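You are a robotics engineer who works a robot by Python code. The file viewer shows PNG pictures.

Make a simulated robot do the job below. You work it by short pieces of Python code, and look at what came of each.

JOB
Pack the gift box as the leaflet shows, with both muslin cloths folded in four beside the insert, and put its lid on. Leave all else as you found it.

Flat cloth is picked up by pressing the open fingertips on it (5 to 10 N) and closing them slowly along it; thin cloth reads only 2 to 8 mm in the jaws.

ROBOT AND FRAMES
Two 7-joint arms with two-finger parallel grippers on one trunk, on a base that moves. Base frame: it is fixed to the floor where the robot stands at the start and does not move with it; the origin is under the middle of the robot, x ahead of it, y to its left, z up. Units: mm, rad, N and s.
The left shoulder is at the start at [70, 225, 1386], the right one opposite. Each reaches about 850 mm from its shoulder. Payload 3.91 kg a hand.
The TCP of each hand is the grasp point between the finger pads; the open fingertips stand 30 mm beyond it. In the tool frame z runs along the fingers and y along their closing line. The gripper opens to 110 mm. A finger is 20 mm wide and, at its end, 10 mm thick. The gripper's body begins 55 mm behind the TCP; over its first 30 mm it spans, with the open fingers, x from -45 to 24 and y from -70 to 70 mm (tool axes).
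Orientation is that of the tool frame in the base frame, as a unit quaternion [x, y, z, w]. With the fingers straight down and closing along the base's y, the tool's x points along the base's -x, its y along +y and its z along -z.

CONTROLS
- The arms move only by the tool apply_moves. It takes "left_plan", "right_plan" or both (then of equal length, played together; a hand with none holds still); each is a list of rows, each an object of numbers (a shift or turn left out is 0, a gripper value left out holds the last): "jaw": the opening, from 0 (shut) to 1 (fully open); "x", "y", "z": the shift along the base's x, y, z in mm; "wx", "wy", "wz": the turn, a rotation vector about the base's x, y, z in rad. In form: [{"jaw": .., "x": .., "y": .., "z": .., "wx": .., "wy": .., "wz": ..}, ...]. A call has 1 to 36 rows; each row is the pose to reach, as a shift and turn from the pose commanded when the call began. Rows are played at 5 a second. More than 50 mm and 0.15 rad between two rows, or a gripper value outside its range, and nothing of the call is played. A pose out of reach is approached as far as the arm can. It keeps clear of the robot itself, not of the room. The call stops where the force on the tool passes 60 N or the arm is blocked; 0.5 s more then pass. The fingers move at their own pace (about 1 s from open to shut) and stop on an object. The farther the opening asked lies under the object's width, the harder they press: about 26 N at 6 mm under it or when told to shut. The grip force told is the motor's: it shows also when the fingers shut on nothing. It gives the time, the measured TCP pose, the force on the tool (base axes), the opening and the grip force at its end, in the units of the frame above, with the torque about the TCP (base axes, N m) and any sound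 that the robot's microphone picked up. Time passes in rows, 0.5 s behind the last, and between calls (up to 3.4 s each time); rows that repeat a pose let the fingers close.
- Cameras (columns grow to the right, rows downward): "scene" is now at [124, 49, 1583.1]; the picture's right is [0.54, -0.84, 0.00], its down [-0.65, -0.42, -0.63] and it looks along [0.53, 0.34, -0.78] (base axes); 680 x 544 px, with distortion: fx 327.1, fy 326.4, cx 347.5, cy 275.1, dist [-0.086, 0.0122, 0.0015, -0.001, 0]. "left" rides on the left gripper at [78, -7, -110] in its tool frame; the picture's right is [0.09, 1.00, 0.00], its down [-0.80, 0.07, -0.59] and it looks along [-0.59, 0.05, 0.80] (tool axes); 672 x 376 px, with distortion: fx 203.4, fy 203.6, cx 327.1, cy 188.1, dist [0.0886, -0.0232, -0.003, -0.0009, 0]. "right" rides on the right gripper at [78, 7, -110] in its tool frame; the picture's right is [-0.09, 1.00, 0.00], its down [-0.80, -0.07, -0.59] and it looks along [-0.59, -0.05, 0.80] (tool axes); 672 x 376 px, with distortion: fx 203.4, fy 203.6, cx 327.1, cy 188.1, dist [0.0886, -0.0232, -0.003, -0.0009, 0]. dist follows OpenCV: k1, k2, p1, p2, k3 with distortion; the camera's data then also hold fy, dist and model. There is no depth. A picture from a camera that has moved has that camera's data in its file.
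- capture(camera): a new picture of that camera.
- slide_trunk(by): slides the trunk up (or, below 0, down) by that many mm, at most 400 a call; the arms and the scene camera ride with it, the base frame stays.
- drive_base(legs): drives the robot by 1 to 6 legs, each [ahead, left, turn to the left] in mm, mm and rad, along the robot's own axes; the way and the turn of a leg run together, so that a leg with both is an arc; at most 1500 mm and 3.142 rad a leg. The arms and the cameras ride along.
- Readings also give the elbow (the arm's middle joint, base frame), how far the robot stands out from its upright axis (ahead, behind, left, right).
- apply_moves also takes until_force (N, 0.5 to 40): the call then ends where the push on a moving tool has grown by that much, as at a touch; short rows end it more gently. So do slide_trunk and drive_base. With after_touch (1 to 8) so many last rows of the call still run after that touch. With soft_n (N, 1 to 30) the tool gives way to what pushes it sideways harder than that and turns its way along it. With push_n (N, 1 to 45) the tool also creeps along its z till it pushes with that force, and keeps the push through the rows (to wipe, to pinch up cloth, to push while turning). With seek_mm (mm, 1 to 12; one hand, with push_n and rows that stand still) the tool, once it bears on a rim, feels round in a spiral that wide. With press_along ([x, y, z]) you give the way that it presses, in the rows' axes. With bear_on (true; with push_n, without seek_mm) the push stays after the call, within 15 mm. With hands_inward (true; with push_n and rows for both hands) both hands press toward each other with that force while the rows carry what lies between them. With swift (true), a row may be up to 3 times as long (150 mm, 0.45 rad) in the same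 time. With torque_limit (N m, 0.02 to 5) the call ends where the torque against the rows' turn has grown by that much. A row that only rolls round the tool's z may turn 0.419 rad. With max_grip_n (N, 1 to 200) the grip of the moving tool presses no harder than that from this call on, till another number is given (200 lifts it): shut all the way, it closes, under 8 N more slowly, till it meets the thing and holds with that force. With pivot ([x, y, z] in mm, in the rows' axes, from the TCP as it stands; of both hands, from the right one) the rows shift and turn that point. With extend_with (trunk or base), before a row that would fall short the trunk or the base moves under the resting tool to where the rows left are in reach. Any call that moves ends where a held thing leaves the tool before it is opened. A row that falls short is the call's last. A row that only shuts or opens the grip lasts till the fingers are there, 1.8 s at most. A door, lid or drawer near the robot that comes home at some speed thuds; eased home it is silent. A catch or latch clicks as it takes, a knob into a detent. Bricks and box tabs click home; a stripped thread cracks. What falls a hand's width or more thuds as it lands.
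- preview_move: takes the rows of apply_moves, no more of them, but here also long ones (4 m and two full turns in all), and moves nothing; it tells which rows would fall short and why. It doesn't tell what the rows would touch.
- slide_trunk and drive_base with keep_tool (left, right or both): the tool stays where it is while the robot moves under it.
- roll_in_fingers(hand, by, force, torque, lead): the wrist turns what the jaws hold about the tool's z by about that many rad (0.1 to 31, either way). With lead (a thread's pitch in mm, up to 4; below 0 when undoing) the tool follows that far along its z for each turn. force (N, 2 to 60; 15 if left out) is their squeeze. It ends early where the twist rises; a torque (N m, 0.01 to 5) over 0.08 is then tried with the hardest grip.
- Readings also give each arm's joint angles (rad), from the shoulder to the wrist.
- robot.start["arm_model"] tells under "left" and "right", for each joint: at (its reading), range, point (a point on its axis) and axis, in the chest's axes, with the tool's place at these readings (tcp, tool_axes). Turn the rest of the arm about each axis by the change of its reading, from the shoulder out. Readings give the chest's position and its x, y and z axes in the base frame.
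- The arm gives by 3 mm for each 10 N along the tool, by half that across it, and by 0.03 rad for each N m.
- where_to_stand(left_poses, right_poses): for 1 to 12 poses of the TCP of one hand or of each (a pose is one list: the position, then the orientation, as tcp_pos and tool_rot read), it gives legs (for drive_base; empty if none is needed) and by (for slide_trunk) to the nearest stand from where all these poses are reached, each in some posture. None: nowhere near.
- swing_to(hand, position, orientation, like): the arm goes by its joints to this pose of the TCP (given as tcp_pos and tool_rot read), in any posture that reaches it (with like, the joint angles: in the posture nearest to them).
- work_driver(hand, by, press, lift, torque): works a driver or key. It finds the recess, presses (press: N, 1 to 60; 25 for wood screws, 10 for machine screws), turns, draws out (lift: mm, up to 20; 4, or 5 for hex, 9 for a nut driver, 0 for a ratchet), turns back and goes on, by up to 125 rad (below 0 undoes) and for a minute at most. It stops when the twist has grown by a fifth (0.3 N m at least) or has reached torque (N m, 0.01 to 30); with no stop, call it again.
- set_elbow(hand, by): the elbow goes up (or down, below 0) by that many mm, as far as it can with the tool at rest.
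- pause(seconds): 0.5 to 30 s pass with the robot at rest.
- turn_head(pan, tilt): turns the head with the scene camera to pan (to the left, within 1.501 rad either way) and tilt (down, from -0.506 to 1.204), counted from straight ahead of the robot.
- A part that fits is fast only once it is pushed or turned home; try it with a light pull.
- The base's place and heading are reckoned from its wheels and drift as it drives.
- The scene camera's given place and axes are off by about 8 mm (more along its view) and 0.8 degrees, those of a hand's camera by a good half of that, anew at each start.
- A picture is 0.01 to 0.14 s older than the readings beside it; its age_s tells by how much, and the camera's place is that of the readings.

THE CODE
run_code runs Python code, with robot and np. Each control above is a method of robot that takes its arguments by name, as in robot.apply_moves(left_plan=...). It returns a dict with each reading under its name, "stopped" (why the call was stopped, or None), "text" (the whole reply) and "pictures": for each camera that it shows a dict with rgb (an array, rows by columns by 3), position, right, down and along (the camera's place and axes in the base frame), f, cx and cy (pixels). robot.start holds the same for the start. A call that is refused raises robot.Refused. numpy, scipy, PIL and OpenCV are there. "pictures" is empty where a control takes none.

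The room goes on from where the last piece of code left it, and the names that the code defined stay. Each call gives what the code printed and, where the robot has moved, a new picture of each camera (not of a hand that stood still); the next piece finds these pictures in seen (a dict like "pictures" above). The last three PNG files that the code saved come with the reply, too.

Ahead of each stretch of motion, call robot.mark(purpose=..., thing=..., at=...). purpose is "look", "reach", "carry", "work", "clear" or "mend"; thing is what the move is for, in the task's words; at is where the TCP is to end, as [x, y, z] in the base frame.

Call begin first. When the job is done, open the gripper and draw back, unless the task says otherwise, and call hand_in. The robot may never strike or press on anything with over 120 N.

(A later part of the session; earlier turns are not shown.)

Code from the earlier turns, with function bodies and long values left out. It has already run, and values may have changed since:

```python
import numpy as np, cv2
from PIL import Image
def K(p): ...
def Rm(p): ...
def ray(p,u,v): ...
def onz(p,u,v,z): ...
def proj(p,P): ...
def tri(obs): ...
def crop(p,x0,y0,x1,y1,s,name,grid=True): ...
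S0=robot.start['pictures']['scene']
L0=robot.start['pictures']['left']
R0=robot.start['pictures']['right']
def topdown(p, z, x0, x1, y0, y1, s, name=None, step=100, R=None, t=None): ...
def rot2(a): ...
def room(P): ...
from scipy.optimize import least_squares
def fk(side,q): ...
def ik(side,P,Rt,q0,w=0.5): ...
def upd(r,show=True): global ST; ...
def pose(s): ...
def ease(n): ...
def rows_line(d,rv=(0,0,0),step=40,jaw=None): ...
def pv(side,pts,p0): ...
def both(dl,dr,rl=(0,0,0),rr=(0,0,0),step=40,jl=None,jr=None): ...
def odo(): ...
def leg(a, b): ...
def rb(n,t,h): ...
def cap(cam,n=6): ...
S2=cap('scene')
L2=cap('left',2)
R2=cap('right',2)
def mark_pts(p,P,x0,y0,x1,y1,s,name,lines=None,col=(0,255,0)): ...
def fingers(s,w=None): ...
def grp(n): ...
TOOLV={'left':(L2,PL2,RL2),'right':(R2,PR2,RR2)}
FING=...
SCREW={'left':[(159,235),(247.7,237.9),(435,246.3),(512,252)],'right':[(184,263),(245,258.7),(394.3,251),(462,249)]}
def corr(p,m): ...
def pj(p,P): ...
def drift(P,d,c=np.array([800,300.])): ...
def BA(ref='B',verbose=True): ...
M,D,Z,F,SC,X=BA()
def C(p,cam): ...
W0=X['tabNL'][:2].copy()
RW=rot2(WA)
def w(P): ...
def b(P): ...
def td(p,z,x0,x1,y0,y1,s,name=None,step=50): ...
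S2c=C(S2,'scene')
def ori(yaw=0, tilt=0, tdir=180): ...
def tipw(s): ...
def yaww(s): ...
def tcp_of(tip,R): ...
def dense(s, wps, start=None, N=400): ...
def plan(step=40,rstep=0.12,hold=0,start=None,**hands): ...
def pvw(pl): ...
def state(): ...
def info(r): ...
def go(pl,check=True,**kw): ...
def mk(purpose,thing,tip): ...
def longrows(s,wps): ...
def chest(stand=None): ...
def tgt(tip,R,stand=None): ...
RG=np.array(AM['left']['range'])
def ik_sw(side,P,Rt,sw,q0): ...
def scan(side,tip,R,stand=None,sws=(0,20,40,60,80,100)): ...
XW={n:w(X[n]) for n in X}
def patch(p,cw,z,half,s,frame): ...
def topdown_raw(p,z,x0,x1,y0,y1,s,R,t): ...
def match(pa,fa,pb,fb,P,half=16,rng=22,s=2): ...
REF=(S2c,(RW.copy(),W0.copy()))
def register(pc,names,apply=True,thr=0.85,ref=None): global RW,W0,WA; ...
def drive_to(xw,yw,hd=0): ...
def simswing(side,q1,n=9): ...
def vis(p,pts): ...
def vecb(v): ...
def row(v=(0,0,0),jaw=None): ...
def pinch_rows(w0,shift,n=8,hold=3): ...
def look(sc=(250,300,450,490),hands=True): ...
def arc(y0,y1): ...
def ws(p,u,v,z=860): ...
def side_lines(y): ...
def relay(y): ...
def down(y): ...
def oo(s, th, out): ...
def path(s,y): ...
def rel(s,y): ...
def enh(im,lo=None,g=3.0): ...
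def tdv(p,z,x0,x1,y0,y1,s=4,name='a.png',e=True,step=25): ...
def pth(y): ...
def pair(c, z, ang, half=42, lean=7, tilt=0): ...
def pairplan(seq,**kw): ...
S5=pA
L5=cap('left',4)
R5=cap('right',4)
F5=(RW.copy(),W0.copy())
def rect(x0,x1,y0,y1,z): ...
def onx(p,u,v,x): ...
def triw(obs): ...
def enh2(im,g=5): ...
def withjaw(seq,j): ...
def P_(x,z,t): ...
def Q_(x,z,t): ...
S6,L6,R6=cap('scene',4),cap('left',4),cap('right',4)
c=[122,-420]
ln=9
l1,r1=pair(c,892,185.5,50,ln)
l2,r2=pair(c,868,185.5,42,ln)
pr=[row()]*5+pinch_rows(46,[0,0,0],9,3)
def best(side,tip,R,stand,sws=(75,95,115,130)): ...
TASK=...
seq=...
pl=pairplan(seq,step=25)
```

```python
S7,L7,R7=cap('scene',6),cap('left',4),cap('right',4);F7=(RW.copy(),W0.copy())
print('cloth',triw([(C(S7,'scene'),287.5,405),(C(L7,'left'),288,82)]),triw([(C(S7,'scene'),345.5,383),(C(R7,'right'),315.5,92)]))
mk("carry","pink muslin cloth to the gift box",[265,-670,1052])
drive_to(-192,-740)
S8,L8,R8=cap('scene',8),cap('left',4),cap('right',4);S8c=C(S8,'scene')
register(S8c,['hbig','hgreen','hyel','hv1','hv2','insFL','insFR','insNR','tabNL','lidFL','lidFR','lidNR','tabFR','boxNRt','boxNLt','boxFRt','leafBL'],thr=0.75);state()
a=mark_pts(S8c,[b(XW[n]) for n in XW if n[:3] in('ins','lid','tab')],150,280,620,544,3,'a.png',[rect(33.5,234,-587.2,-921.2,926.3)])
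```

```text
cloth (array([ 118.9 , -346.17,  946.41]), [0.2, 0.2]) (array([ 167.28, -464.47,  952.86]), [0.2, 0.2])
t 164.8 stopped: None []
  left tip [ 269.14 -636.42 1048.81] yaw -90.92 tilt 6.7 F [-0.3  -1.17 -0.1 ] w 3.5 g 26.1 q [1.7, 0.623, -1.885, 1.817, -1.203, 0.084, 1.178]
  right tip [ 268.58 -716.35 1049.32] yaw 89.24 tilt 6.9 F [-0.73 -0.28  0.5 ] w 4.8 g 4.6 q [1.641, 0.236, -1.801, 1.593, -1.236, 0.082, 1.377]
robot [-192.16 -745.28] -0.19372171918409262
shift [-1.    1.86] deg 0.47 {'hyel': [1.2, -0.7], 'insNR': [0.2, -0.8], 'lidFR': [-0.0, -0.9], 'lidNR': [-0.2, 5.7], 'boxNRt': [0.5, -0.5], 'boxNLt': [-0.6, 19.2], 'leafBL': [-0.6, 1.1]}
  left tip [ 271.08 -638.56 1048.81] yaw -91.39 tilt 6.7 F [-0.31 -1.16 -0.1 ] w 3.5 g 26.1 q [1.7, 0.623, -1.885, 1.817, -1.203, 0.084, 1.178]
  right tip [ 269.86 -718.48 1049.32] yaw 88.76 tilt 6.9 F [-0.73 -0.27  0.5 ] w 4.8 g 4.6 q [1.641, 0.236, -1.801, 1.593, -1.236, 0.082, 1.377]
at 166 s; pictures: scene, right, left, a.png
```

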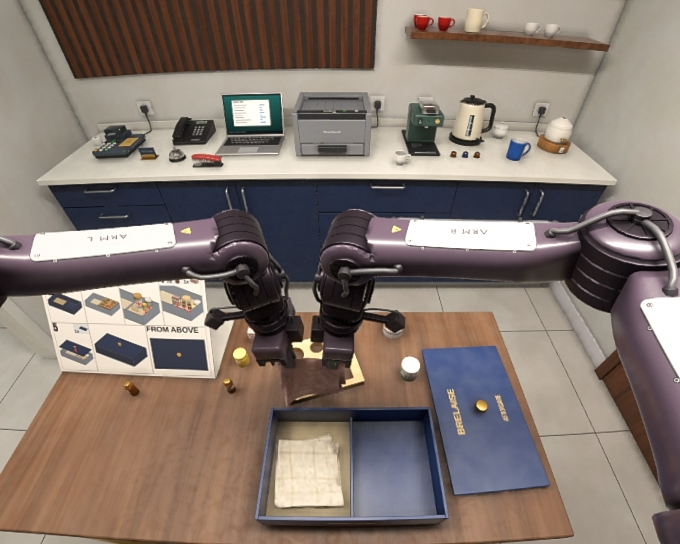

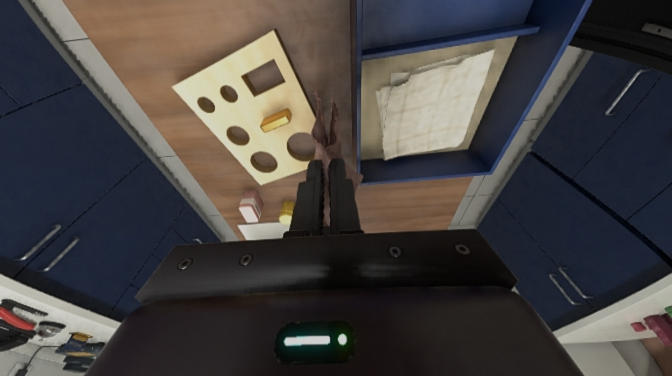

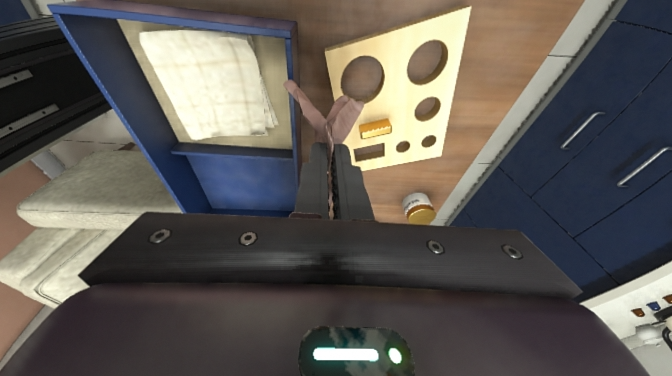

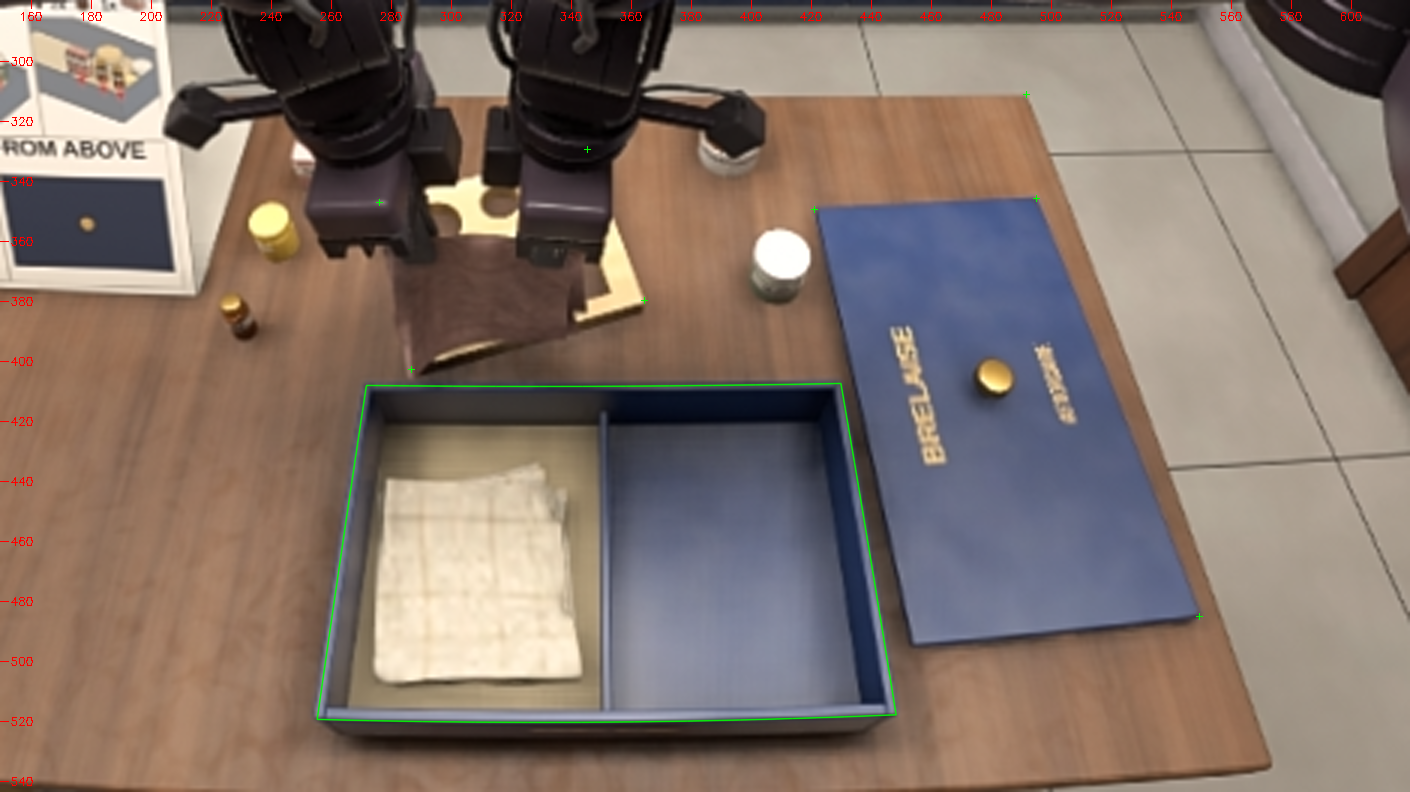

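```python
yc=-665;h=39.5
seq=[P_(288,1035,4),P_(288,1005,6),P_(270,991,9),P_(238,982,12),P_(205,970,14),P_(180,941,14),P_(158,913,14),P_(135,898,14),P_(102,892,14)]
pl=pairplan(seq,step=19);print(len(pl['left_plan']))
mk("carry","pink muslin cloth into the gift box",[102,yc,892]);go(pl)
pA=look((240,380,460,540))
```

```text
17
t 169.5 stopped: None ["left joints allow a turn about the tool's z of: [2.793, -2.618]", "right joints allow a turn about the tool's z of: [2.618, -2.269]"]
  left tip [ 102.11 -624.81  893.95] yaw -89.84 tilt 15.9 F [ 0.34 -0.54 -0.6 ] w 3.5 g 26.3 q [1.279, 0.757, -2.204, 2.19, -0.672, -0.824, 1.105]
  right tip [ 101.07 -704.88  893.38] yaw 89.87 tilt 15.5 F [ 0.38 -0.13 -0.2 ] w 4.7 g 4.4 q [1.292, 0.087, -2.103, 1.892, -1.028, -0.695, 1.707]
at 169 s; pictures: scene, right, left, a.png, b.png
```

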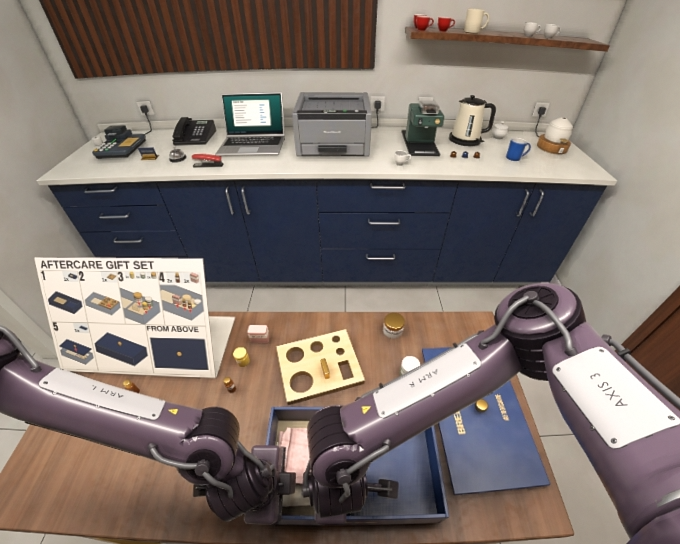

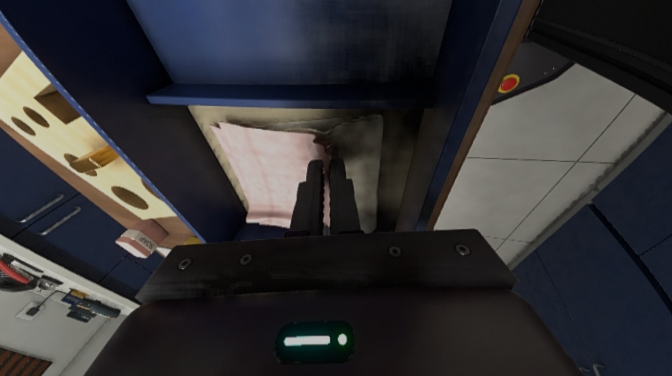

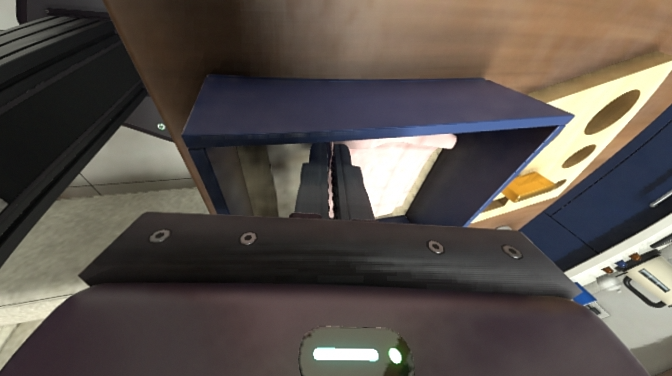

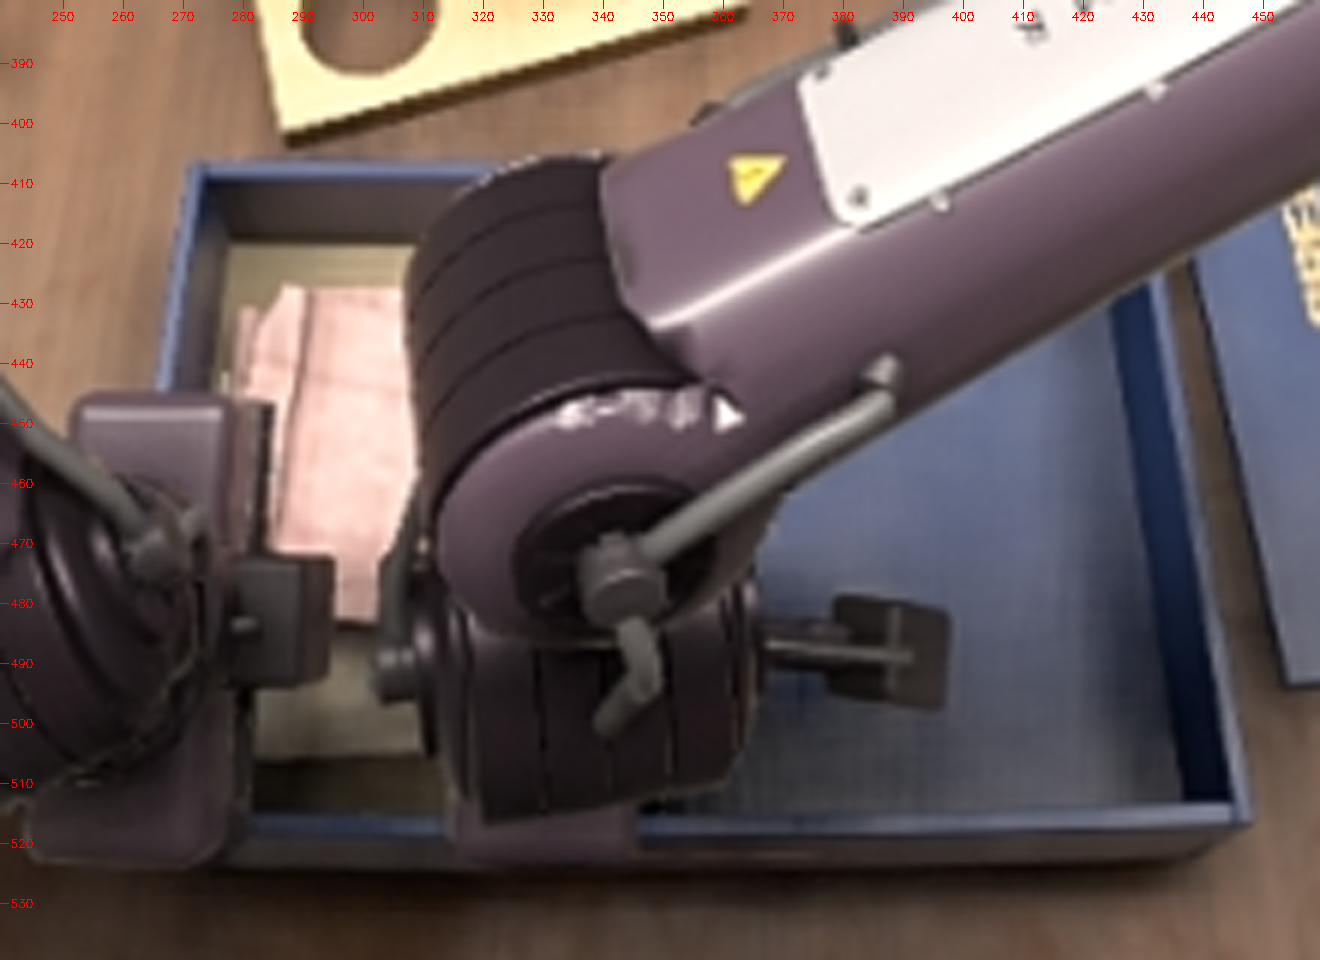

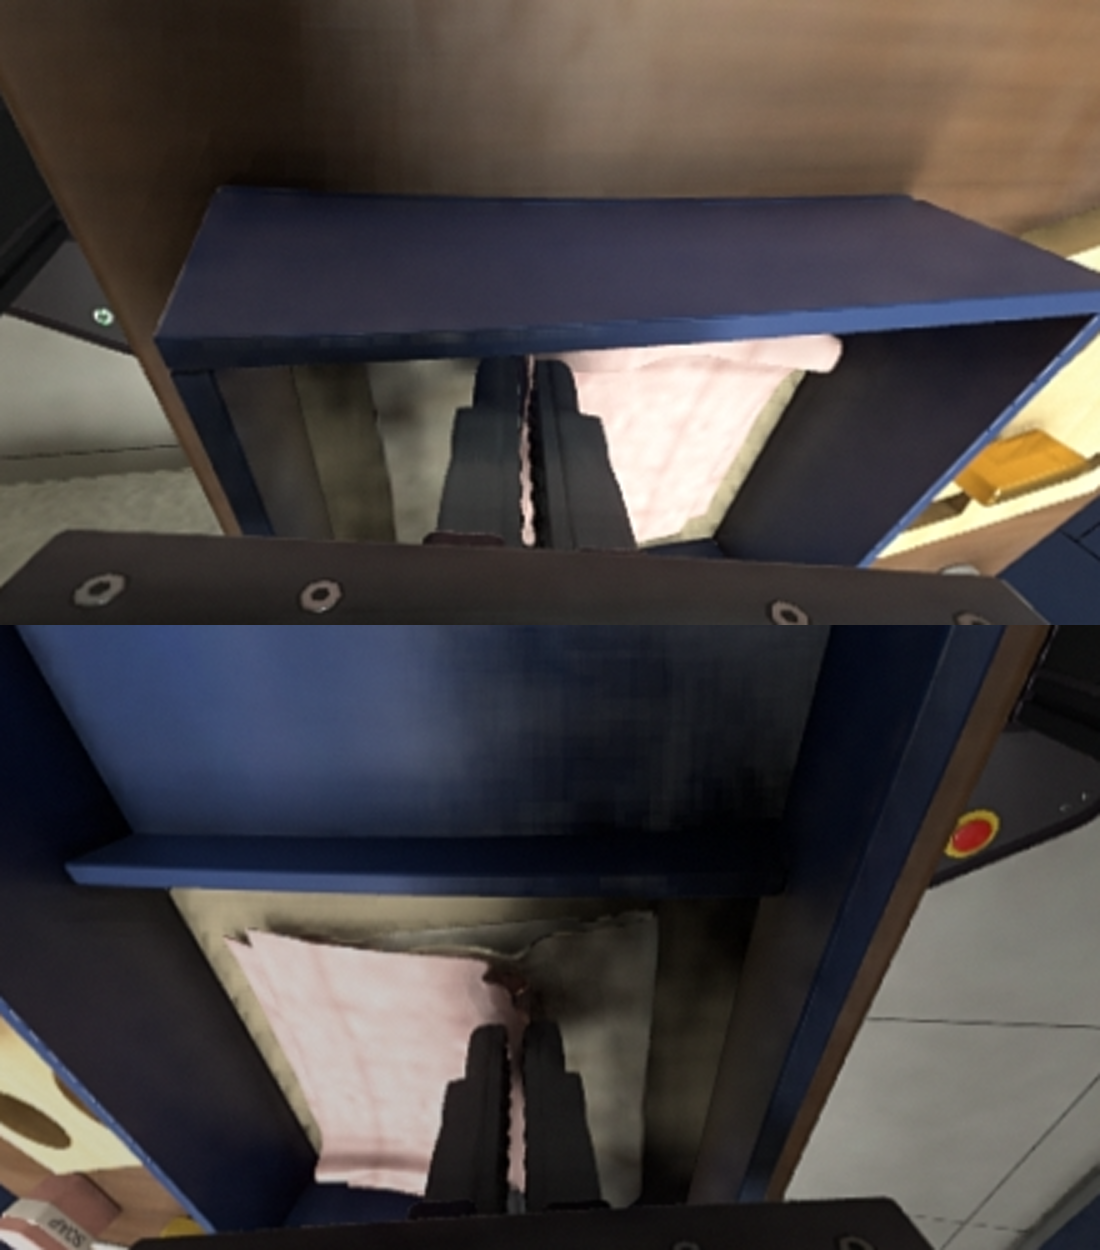

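```python
S9=cap('scene',16)
mk("clear","pink muslin cloth",[120,-620,985])
pl=plan(step=24,left=[pair([86,yc],893,90,40,7,9)[0],pair([83,yc],912,90,40,7,3)[0],([100,-615,955],ori(-85,4,90)),([135,-600,990],ori(-70))],
 right=[pair([86,yc],893,90,40,7,9)[1],pair([83,yc],912,90,40,7,3)[1],([100,-715,955],ori(90,4,270)),([125,-755,990],ori(90))])
for s in('left','right'): pl[s+'_plan']=[row(jaw=16)]*3+[dict(r_,jaw=16/110) for r_ in pl[s+'_plan']]
go(pl)
RA=C(cap('right',8),'right');LA=C(cap('left',8),'left');pA=C(cap('scene',8),'scene')
a=tdv(RA,884,40,235,-765,-585,4,None,e=False);c_=tdv(pA,884,40,235,-765,-585,4,None,e=False);Image.fromarray(np.hstack([a,c_])).save('a.png');crop(RA,220,100,400,235,7,'b.png')
```

```text
t 173.2 stopped: None ["left joints allow a turn about the tool's z of: [4.887, -1.222]", "right joints allow a turn about the tool's z of: [1.222, -5.061]"]
  left tip [ 136.13 -600.21  985.2 ] yaw -69.91 tilt 0.2 F [-0.48 -0.15 -0.2 ] w 16.3 g 0.1 q [1.548, 0.731, -1.958, 2.203, -1.251, -0.25, 1.794]
  right tip [ 125.41 -753.83  989.8 ] yaw 90.04 tilt 0.2 F [ 0.25 -0.19 -0.5 ] w 15.6 g 0.0 q [1.569, 0.243, -1.93, 2.016, -1.241, -0.161, 1.737]
at 173 s; pictures: scene, right, left, a.png, b.png
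```

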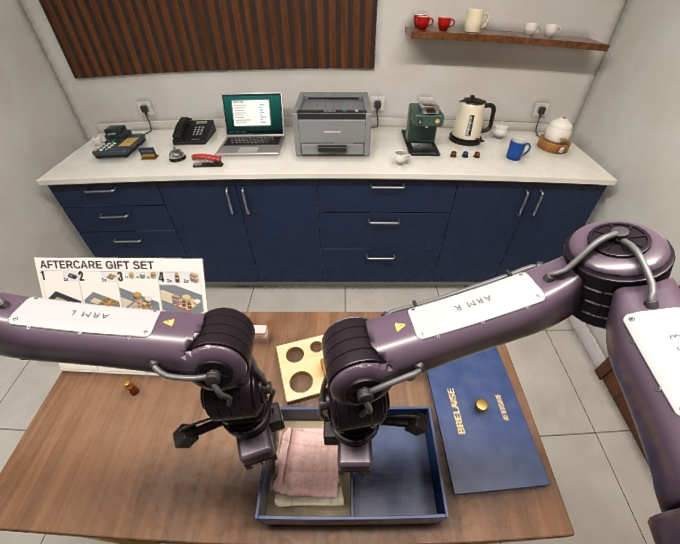

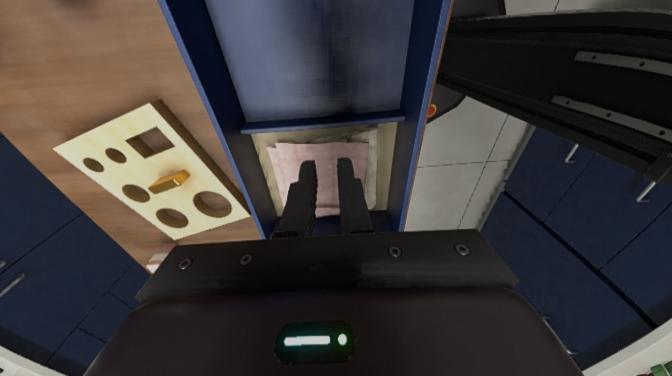

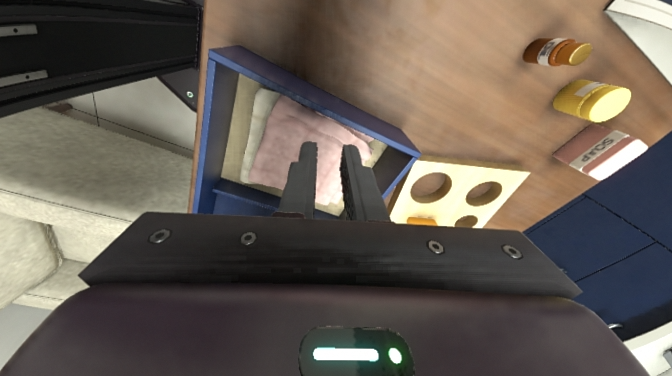

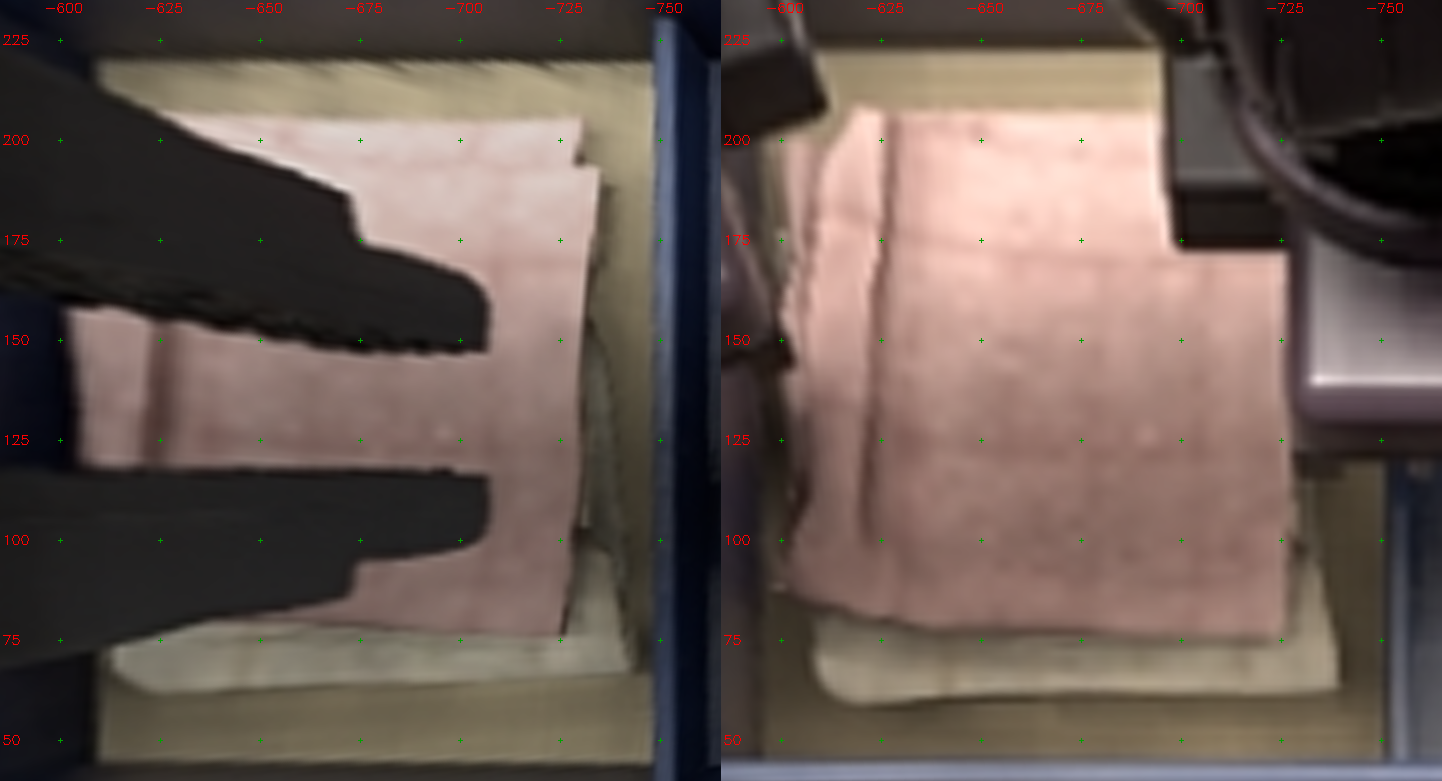

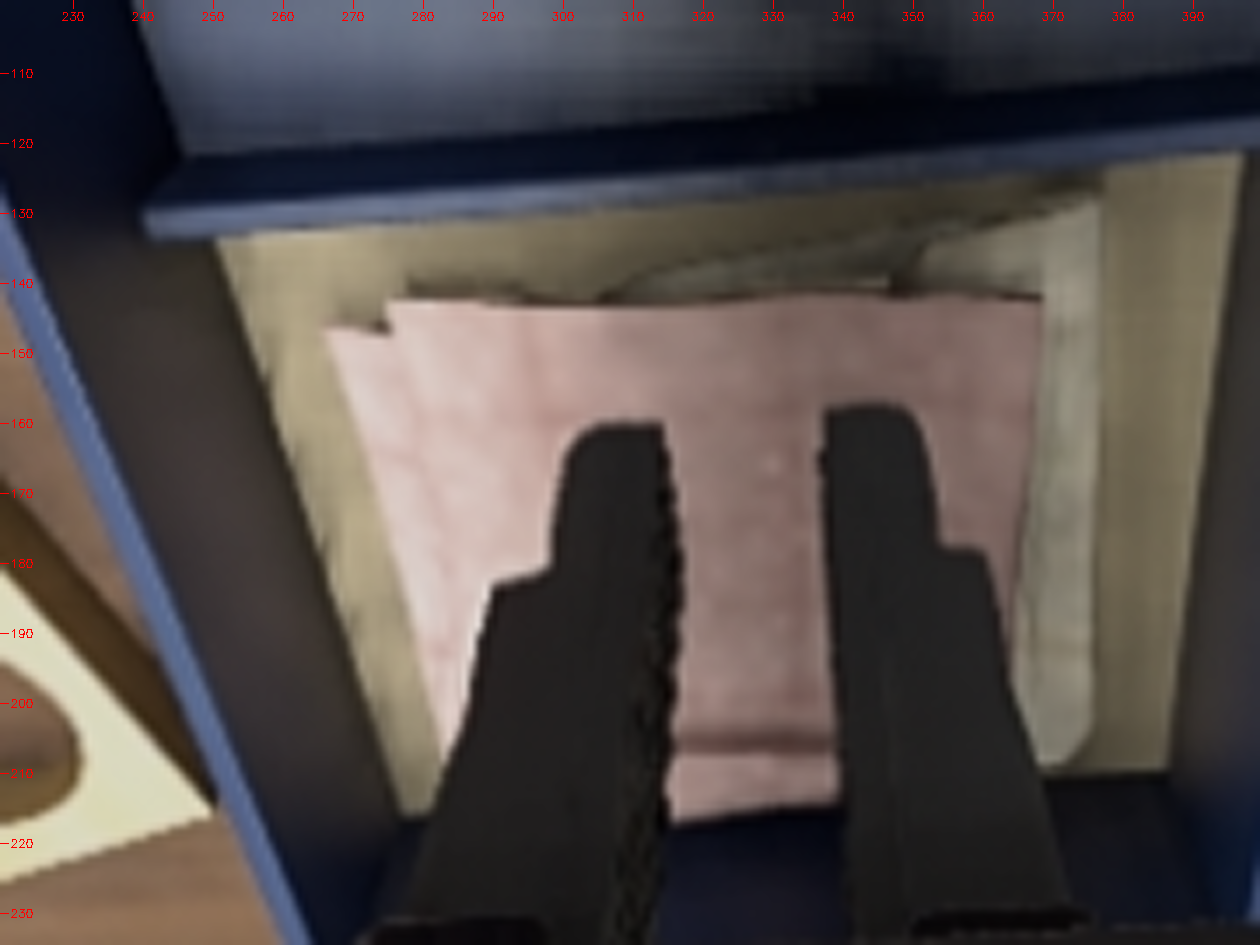

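```python
from scipy.ndimage import map_coordinates
S10,L10,R10=cap('scene',8),cap('left',6),cap('right',6)
RB,WB=REF[1]
dA=D['A'];cA=np.array([800,300.])
FR={'A':(rot2(dA[2])@RB,drift(WB,dA)),'B':(RB,WB),'C':F5,'E':F7,'P':(RW.copy(),W0.copy())}
VV={'S0':(S0,'scene','A'),'L0':(L0,'left','A'),'R0':(R0,'right','A'),'S2':(S2,'scene','B'),'L2':(L2,'left','B'),'R2':(R2,'right','B'),
'S5':(S5,'scene','C'),'L5':(L5,'left','C'),'R5':(R5,'right','C'),'S6':(S6,'scene','C'),'R6':(R6,'right','C'),'S7':(S7,'scene','E'),'L7':(L7,'left','E'),
'S8':(S8,'scene','P'),'L8':(L8,'left','P'),'R8':(R8,'right','P'),'S9':(S9,'scene','P'),'S10':(S10,'scene','P'),'L10':(L10,'left','P'),'R10':(R10,'right','P')}
def fb(P,fr,d=(0,0,0)):
    P=np.array(P,float).copy();c0=np.array([200,-750.]);P[...,:2]=((P[...,:2]-c0)@rot2(d[2]).T+c0+d[:2])@fr[0].T+fr[1];return P
def rect_c(cx,cy,hx,hy,z,n=14,m=0.08):
    t=np.linspace(-1+m*2,1-m*2,n);P=[];N=[]
    for s in(-1,1):
        P+=[(cx+s*hx,cy+hy*k,z) for k in t];N+=[(s,0,0)]*n;P+=[(cx+hx*k,cy+s*hy,z) for k in t];N+=[(0,s,0)]*n
    return np.array(P),np.array(N,float)
def circ_c(cx,cy,r,z,n=20):
    a=np.arange(n)*2*np.pi/n;N=np.stack([np.cos(a),np.sin(a),0*a],1);return N*r+[cx,cy,z],N
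def place(PN,x,y,th):
    P,N=PN;P=P.copy();N=N.copy();P[:,:2]=P[:,:2]@rot2(th).T+[x,y];N[:,:2]=N[:,:2]@rot2(th).T;return P,N
HN=['hbig','hgreen','hyel','hv1','hv2']
ic=np.mean([XW[n][:2] for n in('insFL','insFR','insNL','insNR')],0);ith=np.radians(17.0)
hl=[rot2(-ith)@(XW[n][:2]-ic) for n in HN]
slot=rot2(-ith)@(w(onz(S2c,463.0,318.7,876.6))[:2]*0+ (lambda P:RB.T@(P[:2]-WB))(onz(S2c,463.0,318.7,876.6))-ic)
G0=dict(ins=np.r_[ic,ith*1000,78.2,94.2,876.6],holes=np.array([[*h_,r_] for h_,r_ in zip(hl,[27.5,22,16,10.3,10.3])]).ravel(),slot=np.r_[slot,24,12.5],box=np.array([100.3,167.2,926.3,4.5]))
def ins_model(G):
    hx,hy,z=G['ins'][3:6];parts=[rect_c(0,0,hx,hy,z,16)]
    for cx,cy,r_ in G['holes'].reshape(-1,3): P,N=circ_c(cx,cy,r_,z,20 if r_>13 else 12);parts.append((P,-N))
    P,N=rect_c(*G['slot'],z,5,.15);parts.append((P,-N))
    return np.concatenate([p[0] for p in parts]),np.concatenate([p[1] for p in parts])
def curves(G):
    hx,hy,z,t=G['box'];o=rect_c(133.75,-754.2,hx,hy,z,22,.04);i=rect_c(133.75,-754.2,hx-t,hy-t,z,22,.04)
    return {'ins':place(ins_model(G),*G['ins'][:2],G['ins'][2]/1000),'box':(np.r_[o[0],i[0]],np.r_[o[1],-i[1]])}
def find_edges(pc,P,N,kind,rad,minstep=None):
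    c=(P-pc['position'])@Rm(pc);ok=(c[:,2]>20)&((c[:,0]**2+c[:,1]**2)<2.6*c[:,2]**2)
    uv=pj(pc,P);T=np.cross(N,[0,0,1]);t2=pj(pc,P+T)-uv;n=np.stack([t2[:,1],-t2[:,0]],1);n/=np.linalg.norm(n,axis=1)[:,None]+1e-9
    n*=np.sign(np.sum(n*(pj(pc,P+N)-uv),1))[:,None];H,Wd=pc['rgb'].shape[:2]
    ok&=(uv[:,0]>5)&(uv[:,0]<Wd-6)&(uv[:,1]>5)&(uv[:,1]<H-6)
    s=np.arange(-rad-1.5,rad+1.51,.1);Q=uv[:,None]+s[None,:,None]*n[:,None];Q=np.nan_to_num(np.clip(Q,-5,800))
    im=pc['rgb'].astype(float);pr=np.stack([map_coordinates(im[...,k],[Q[...,1],Q[...,0]],order=3,mode='nearest') for k in range(3)],-1)
    f=pr[...,1] if kind!='box' else pr[...,2]
    g=f[:,:-10]-f[:,10:];sm=s[5:-5];g=np.where(np.abs(sm)<=rad,g,-1e3);j=g.argmax(1);I=np.arange(len(P));e=sm[j];ok&=np.abs(e)<rad-.15
    inn=pr[I,np.clip(j+5-11,0,None)];out=pr[I,np.clip(j+5+11,0,len(s)-1)]
    if kind=='ins': ok&=(g[I,j]>(minstep or 25))&(inn[:,1]>135)&(inn[:,0]>inn[:,2]+8)&(out[:,0]>out[:,2]+12)&(inn[:,1]>.85*inn[:,0])
    elif kind=='box': ok&=(g[I,j]>(minstep or 12))&(inn[:,2]>inn[:,0]+12)
    else: ok&=g[I,j]>(minstep or 12)
    return ok,uv+e[:,None]*n,n
def BA2(M0,G0,D0,rads=(4,2.5,1.5),useins=lambda k:True):
    locs=list(FR);keys=list(G0);sz=[len(G0[k]) for k in keys]
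    x=np.r_[np.concatenate([M0[c]*[1,1,1,1e3,1e3,1e3] for c in('scene','left','right')]),np.concatenate([D0[l]*[1,1,1e3] for l in locs]),F,SC,np.concatenate([G0[k] for k in keys])]
    def un(x):
        Mm=dict(zip(['scene','left','right'],x[:18].reshape(3,6)*[1,1,1,.001,.001,.001]));i=18+3*len(locs)
        return Mm,dict(zip(locs,x[18:i].reshape(-1,3)*[1,1,.001])),x[i:i+3],x[i+3:i+9],dict(zip(keys,np.split(x[i+9:],np.cumsum(sz)[:-1])))
    for rad in rads:
        Mm,Dd,_,_,G=un(x);cv=curves(G);E={}
        for k,(p,cam,l) in VV.items():
            for kind,(P,N) in cv.items():
                if kind=='ins' and not useins(k): continue
                Nb=N.copy();Nb[:,:2]=N[:,:2]@FR[l][0].T
                ok,tg,n=find_edges(corr(p,Mm[cam]),fb(P,FR[l],Dd[l]),Nb,kind,min(rad,2.5) if cam=='scene' else rad)
                if ok.sum()>8: E[k,kind]=(ok,tg[ok],n[ok])
        def f(x,rep=False):
            Mm,Dd,Ff,Sc,G=un(x);cv=curves(G);res=[];cc={k:corr(p,Mm[cam]) for k,(p,cam,l) in VV.items()}
            for (k,kind),(ok,tg,n) in E.items():
                l=VV[k][2];e=np.sum((pj(cc[k],fb(cv[kind][0][ok],FR[l],Dd[l]))-tg)*n,1);res.append(e/1.0)
                if rep: print(k,kind,len(e),'%.2f/%.2f'%(np.median(e),1.48*np.median(np.abs(e-np.median(e)))),end=' | ')
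            for s in('left','right'):
                p,P,R=TOOLV[s];q=corr(p,Mm[s])
                e=pj(q,P+R.apply([[Ff[0],-Ff[1],Ff[2]],[-Ff[0],-Ff[1],Ff[2]],[Ff[0],Ff[1],Ff[2]],[-Ff[0],Ff[1],Ff[2]]]))-FING[s]
                e2=pj(q,P+R.apply([[Sc[0],-Sc[1],Sc[2]],[Sc[3],-Sc[4],Sc[5]],[Sc[3],Sc[4],Sc[5]],[Sc[0],Sc[1],Sc[2]]]))-SCREW[s];res+=[e.ravel()/.5,e2.ravel()/.8]
                if rep: print('\n',s,'fing',e.ravel())
            res+=[(Ff-[10,55,30])/[1,.3,1],Mm['scene']/[6,6,12,.012,.012,.012]]+[Mm[s]/[4,4,10,.007,.007,.007] for s in('left','right')]
            return np.concatenate([np.ravel(r_) for r_ in res])
        x=least_squares(f,x,loss='soft_l1',f_scale=.6,x_scale='jac',max_nfev=12).x
    f(x,True);return un(x)
import time;t0=time.time()
M2,D2,F2,SC2,G2=BA2(M,G0,{l:np.zeros(3) for l in FR})
print(time.time()-t0)
for k in M2: print(k,M2[k][:3],np.degrees(M2[k][3:]),'was',M[k][:3],np.degrees(M[k][3:]))
print({l:(D2[l]*[1,1,57.3]) for l in D2},F2);print(G2)
```

```text
S0 ins 168 -0.10/0.29 | S0 box 70 -0.29/0.18 | L0 ins 106 -0.01/0.28 | R0 ins 67 -0.09/0.18 | R0 box 57 -0.32/0.31 | S2 ins 168 -0.10/0.14 | S2 box 127 -0.08/0.15 | L2 ins 62 -0.15/0.34 | L2 box 10 0.23/0.15 | R2 box 57 -0.17/0.40 | S5 ins 68 -0.05/0.37 | S5 box 119 -0.01/0.17 | L5 ins 168 -0.01/0.29 | L5 box 68 0.07/0.73 | R5 ins 168 0.01/0.29 | R5 box 32 0.02/0.51 | S6 ins 148 -0.09/0.15 | S6 box 146 -0.02/0.28 | R6 ins 46 0.26/0.20 | R6 box 46 -0.04/0.31 | S7 ins 150 -0.10/0.16 | S7 box 147 -0.01/0.28 | L7 ins 60 -0.10/0.31 | S8 ins 48 -0.00/0.15 | S8 box 155 0.09/0.28 | L8 ins 152 0.11/0.30 | L8 box 89 0.02/0.45 | R8 ins 149 0.02/0.14 | R8 box 55 -0.09/0.31 | S9 ins 168 -0.09/0.16 | S9 box 83 -0.01/0.27 | S10 ins 90 -0.00/0.15 | S10 box 108 -0.01/0.28 | L10 ins 88 -0.05/0.22 | L10 box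 69 -0.09/0.50 | R10 ins 168 -0.01/0.28 | R10 box 63 0.01/0.29 | 
 left fing [-0.28  0.02  0.34  0.45  0.01 -0.11 -0.47 -0.24]

 right fing [ 0.79 -0.21  0.56 -0.01  0.8   0.6   0.55 -0.13]
12.665236711502075
scene [  3.97  -7.33 -13.52] [ 1.17 -0.14 -0.44] was [ 3.27 -4.1  -9.71] [ 1.2  -0.08 -0.38]
left [-1.98  5.33 11.5 ] [0.1  0.58 0.62] was [-2.19  1.92 17.24] [0.1  0.63 0.52]
right [ 0.9  -2.18 -2.24] [ 0.46 -0.15 -0.33] was [ 1.28 -5.61  3.35] [ 0.39 -0.18 -0.2 ]
{'A': array([ 3.08, -0.07,  0.27]), 'B': array([-0.16,  0.98,  0.1 ]), 'C': array([-0.28,  0.06,  0.01]), 'E': array([-0.77,  1.29,  0.34]), 'P': array([-0.38,  0.4 ,  0.1 ])} [ 9.24 55.2  24.24]
{'ins': array([ 369.  , -675.97,  295.31,   78.1 ,   93.89,  883.3 ]), 'holes': array([-37.91,  51.93,  27.72,  40.02,  51.85,  22.74,  46.95,  -6.  ,  16.7 ,  54.95, -59.85,  10.67,  15.92, -59.86,  10.71]), 'slot': array([-37.97, -57.84,  24.86,  13.37]), 'box': array([100.32, 167.26, 932.3 ,   4.53])}
at 173 s; pictures: none, as the robot has not moved
```

```python
import inspect
state()
pS=cap('scene',8);pL=cap('left',8);pR=cap('right',8)
Image.fromarray(cv2.resize(pS['rgb'],None,fx=2,fy=2,interpolation=cv2.INTER_CUBIC)).save('a.png')
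Image.fromarray(cv2.resize(pL['rgb'],None,fx=2,fy=2,interpolation=cv2.INTER_CUBIC)).save('b.png')
Image.fromarray(cv2.resize(pR['rgb'],None,fx=2,fy=2,interpolation=cv2.INTER_CUBIC)).save('c.png')
print({k:(v[1],v[2]) for k,v in VV.items()}); print(G0); print(G2); print(D2)
```

```text
  left tip [ 136.13 -600.21  985.2 ] yaw -69.91 tilt 0.2 F [-0.48 -0.15 -0.2 ] w 16.3 g 0.1 q [1.548, 0.731, -1.958, 2.203, -1.251, -0.25, 1.794]
  right tip [ 125.41 -753.83  989.8 ] yaw 90.04 tilt 0.2 F [ 0.25 -0.19 -0.5 ] w 15.6 g 0.0 q [1.569, 0.243, -1.93, 2.016, -1.241, -0.161, 1.737]
{'S0': ('scene', 'A'), 'L0': ('left', 'A'), 'R0': ('right', 'A'), 'S2': ('scene', 'B'), 'L2': ('left', 'B'), 'R2': ('right', 'B'), 'S5': ('scene', 'C'), 'L5': ('left', 'C'), 'R5': ('right', 'C'), 'S6': ('scene', 'C'), 'R6': ('right', 'C'), 'S7': ('scene', 'E'), 'L7': ('left', 'E'), 'S8': ('scene', 'P'), 'L8': ('left', 'P'), 'R8': ('right', 'P'), 'S9': ('scene', 'P'), 'S10': ('scene', 'P'), 'L10': ('left', 'P'), 'R10': ('right', 'P')}
{'ins': array([ 370.42, -675.76,  296.71,   78.2 ,   94.2 ,  876.6 ]), 'holes': array([-37.39,  51.95,  27.5 ,  40.37,  52.27,  22.  ,  47.38,  -5.76,  16.  ,  55.08, -59.76,  10.3 ,  16.78, -59.75,  10.3 ]), 'slot': array([-37.86, -59.66,  24.  ,  12.5 ]), 'box': array([100.3, 167.2, 926.3,   4.5])}
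{'ins': array([ 369.  , -675.97,  295.31,   78.1 ,   93.89,  883.3 ]), 'holes': array([-37.91,  51.93,  27.72,  40.02,  51.85,  22.74,  46.95,  -6.  ,  16.7 ,  54.95, -59.85,  10.67,  15.92, -59.86,  10.71]), 'slot': array([-37.97, -57.84,  24.86,  13.37]), 'box': array([100.32, 167.26, 932.3 ,   4.53])}
{'A': array([ 3.08, -0.07,  0.  ]), 'B': array([-0.16,  0.98,  0.  ]), 'C': array([-0.28,  0.06,  0.  ]), 'E': array([-0.77,  1.29,  0.01]), 'P': array([-0.38,  0.4 ,  0.  ])}
at 173 s; pictures: a.png, b.png, c.png
```

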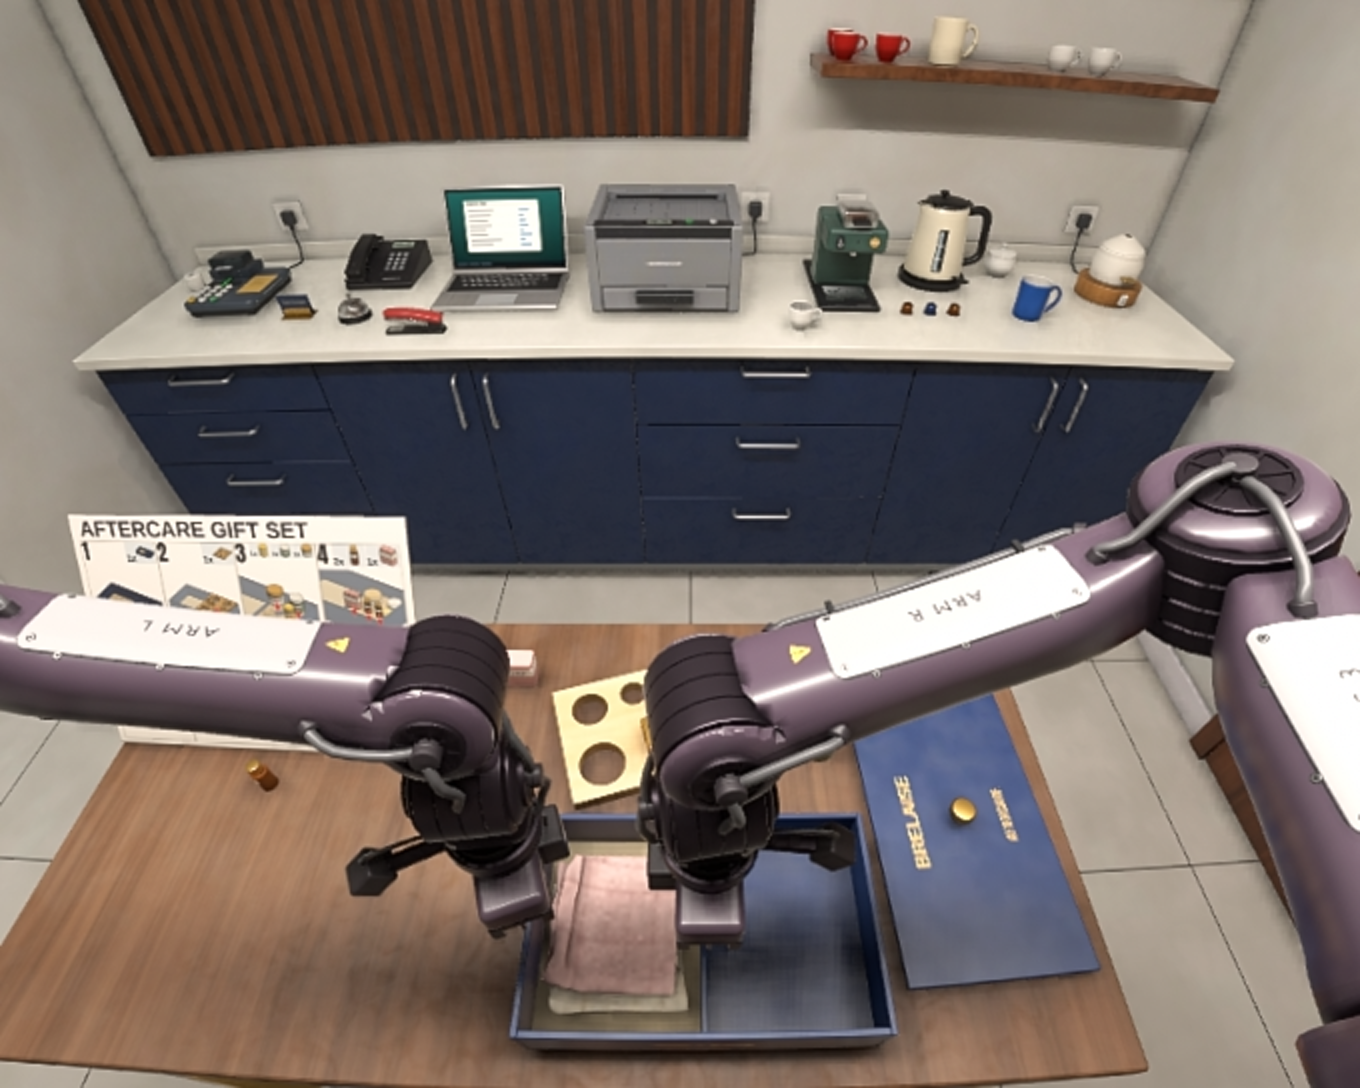

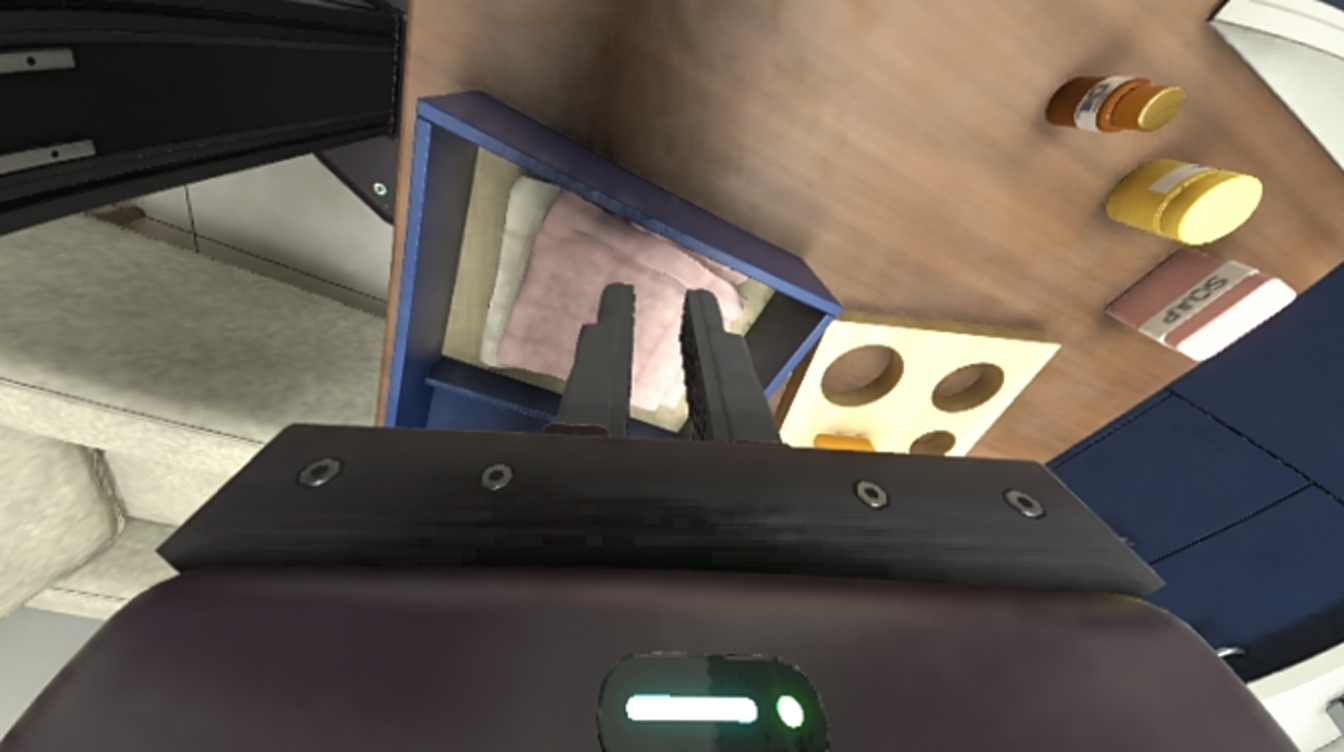

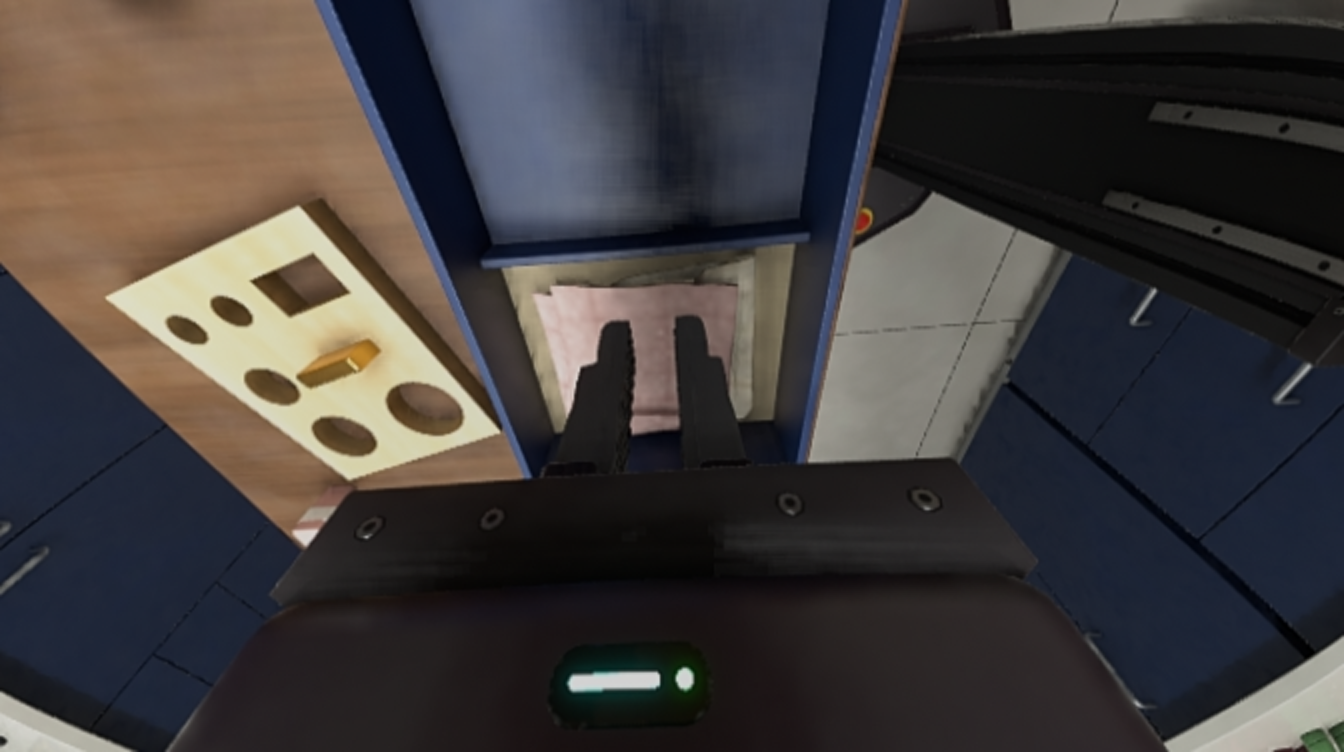

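```python
src=inspect.getsource(BA2).replace('def BA2','def BA3').replace('[1,.3,1]','[.2,.05,.03]').replace('e.ravel()/.5,e2.ravel()/.8','e.ravel()/.15,e2.ravel()/.4').replace("loss='soft_l1',f_scale=.6","loss='soft_l1',f_scale=1.0")
exec(src)
import time;t0=time.time()
M3,D3,F3,SC3,G3=BA3(M,G0,D0)
print();print(time.time()-t0);print(F3,G3,D3)
for k in M: print(k,M[k]*[1,1,1,1e3,1e3,1e3],M2[k]*[1,1,1,1e3,1e3,1e3],M3[k]*[1,1,1,1e3,1e3,1e3])
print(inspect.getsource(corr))
```

```text
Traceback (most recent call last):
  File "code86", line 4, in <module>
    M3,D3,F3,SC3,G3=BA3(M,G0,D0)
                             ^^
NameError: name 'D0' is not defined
at 173 s; pictures: none, as the robot has not moved
```

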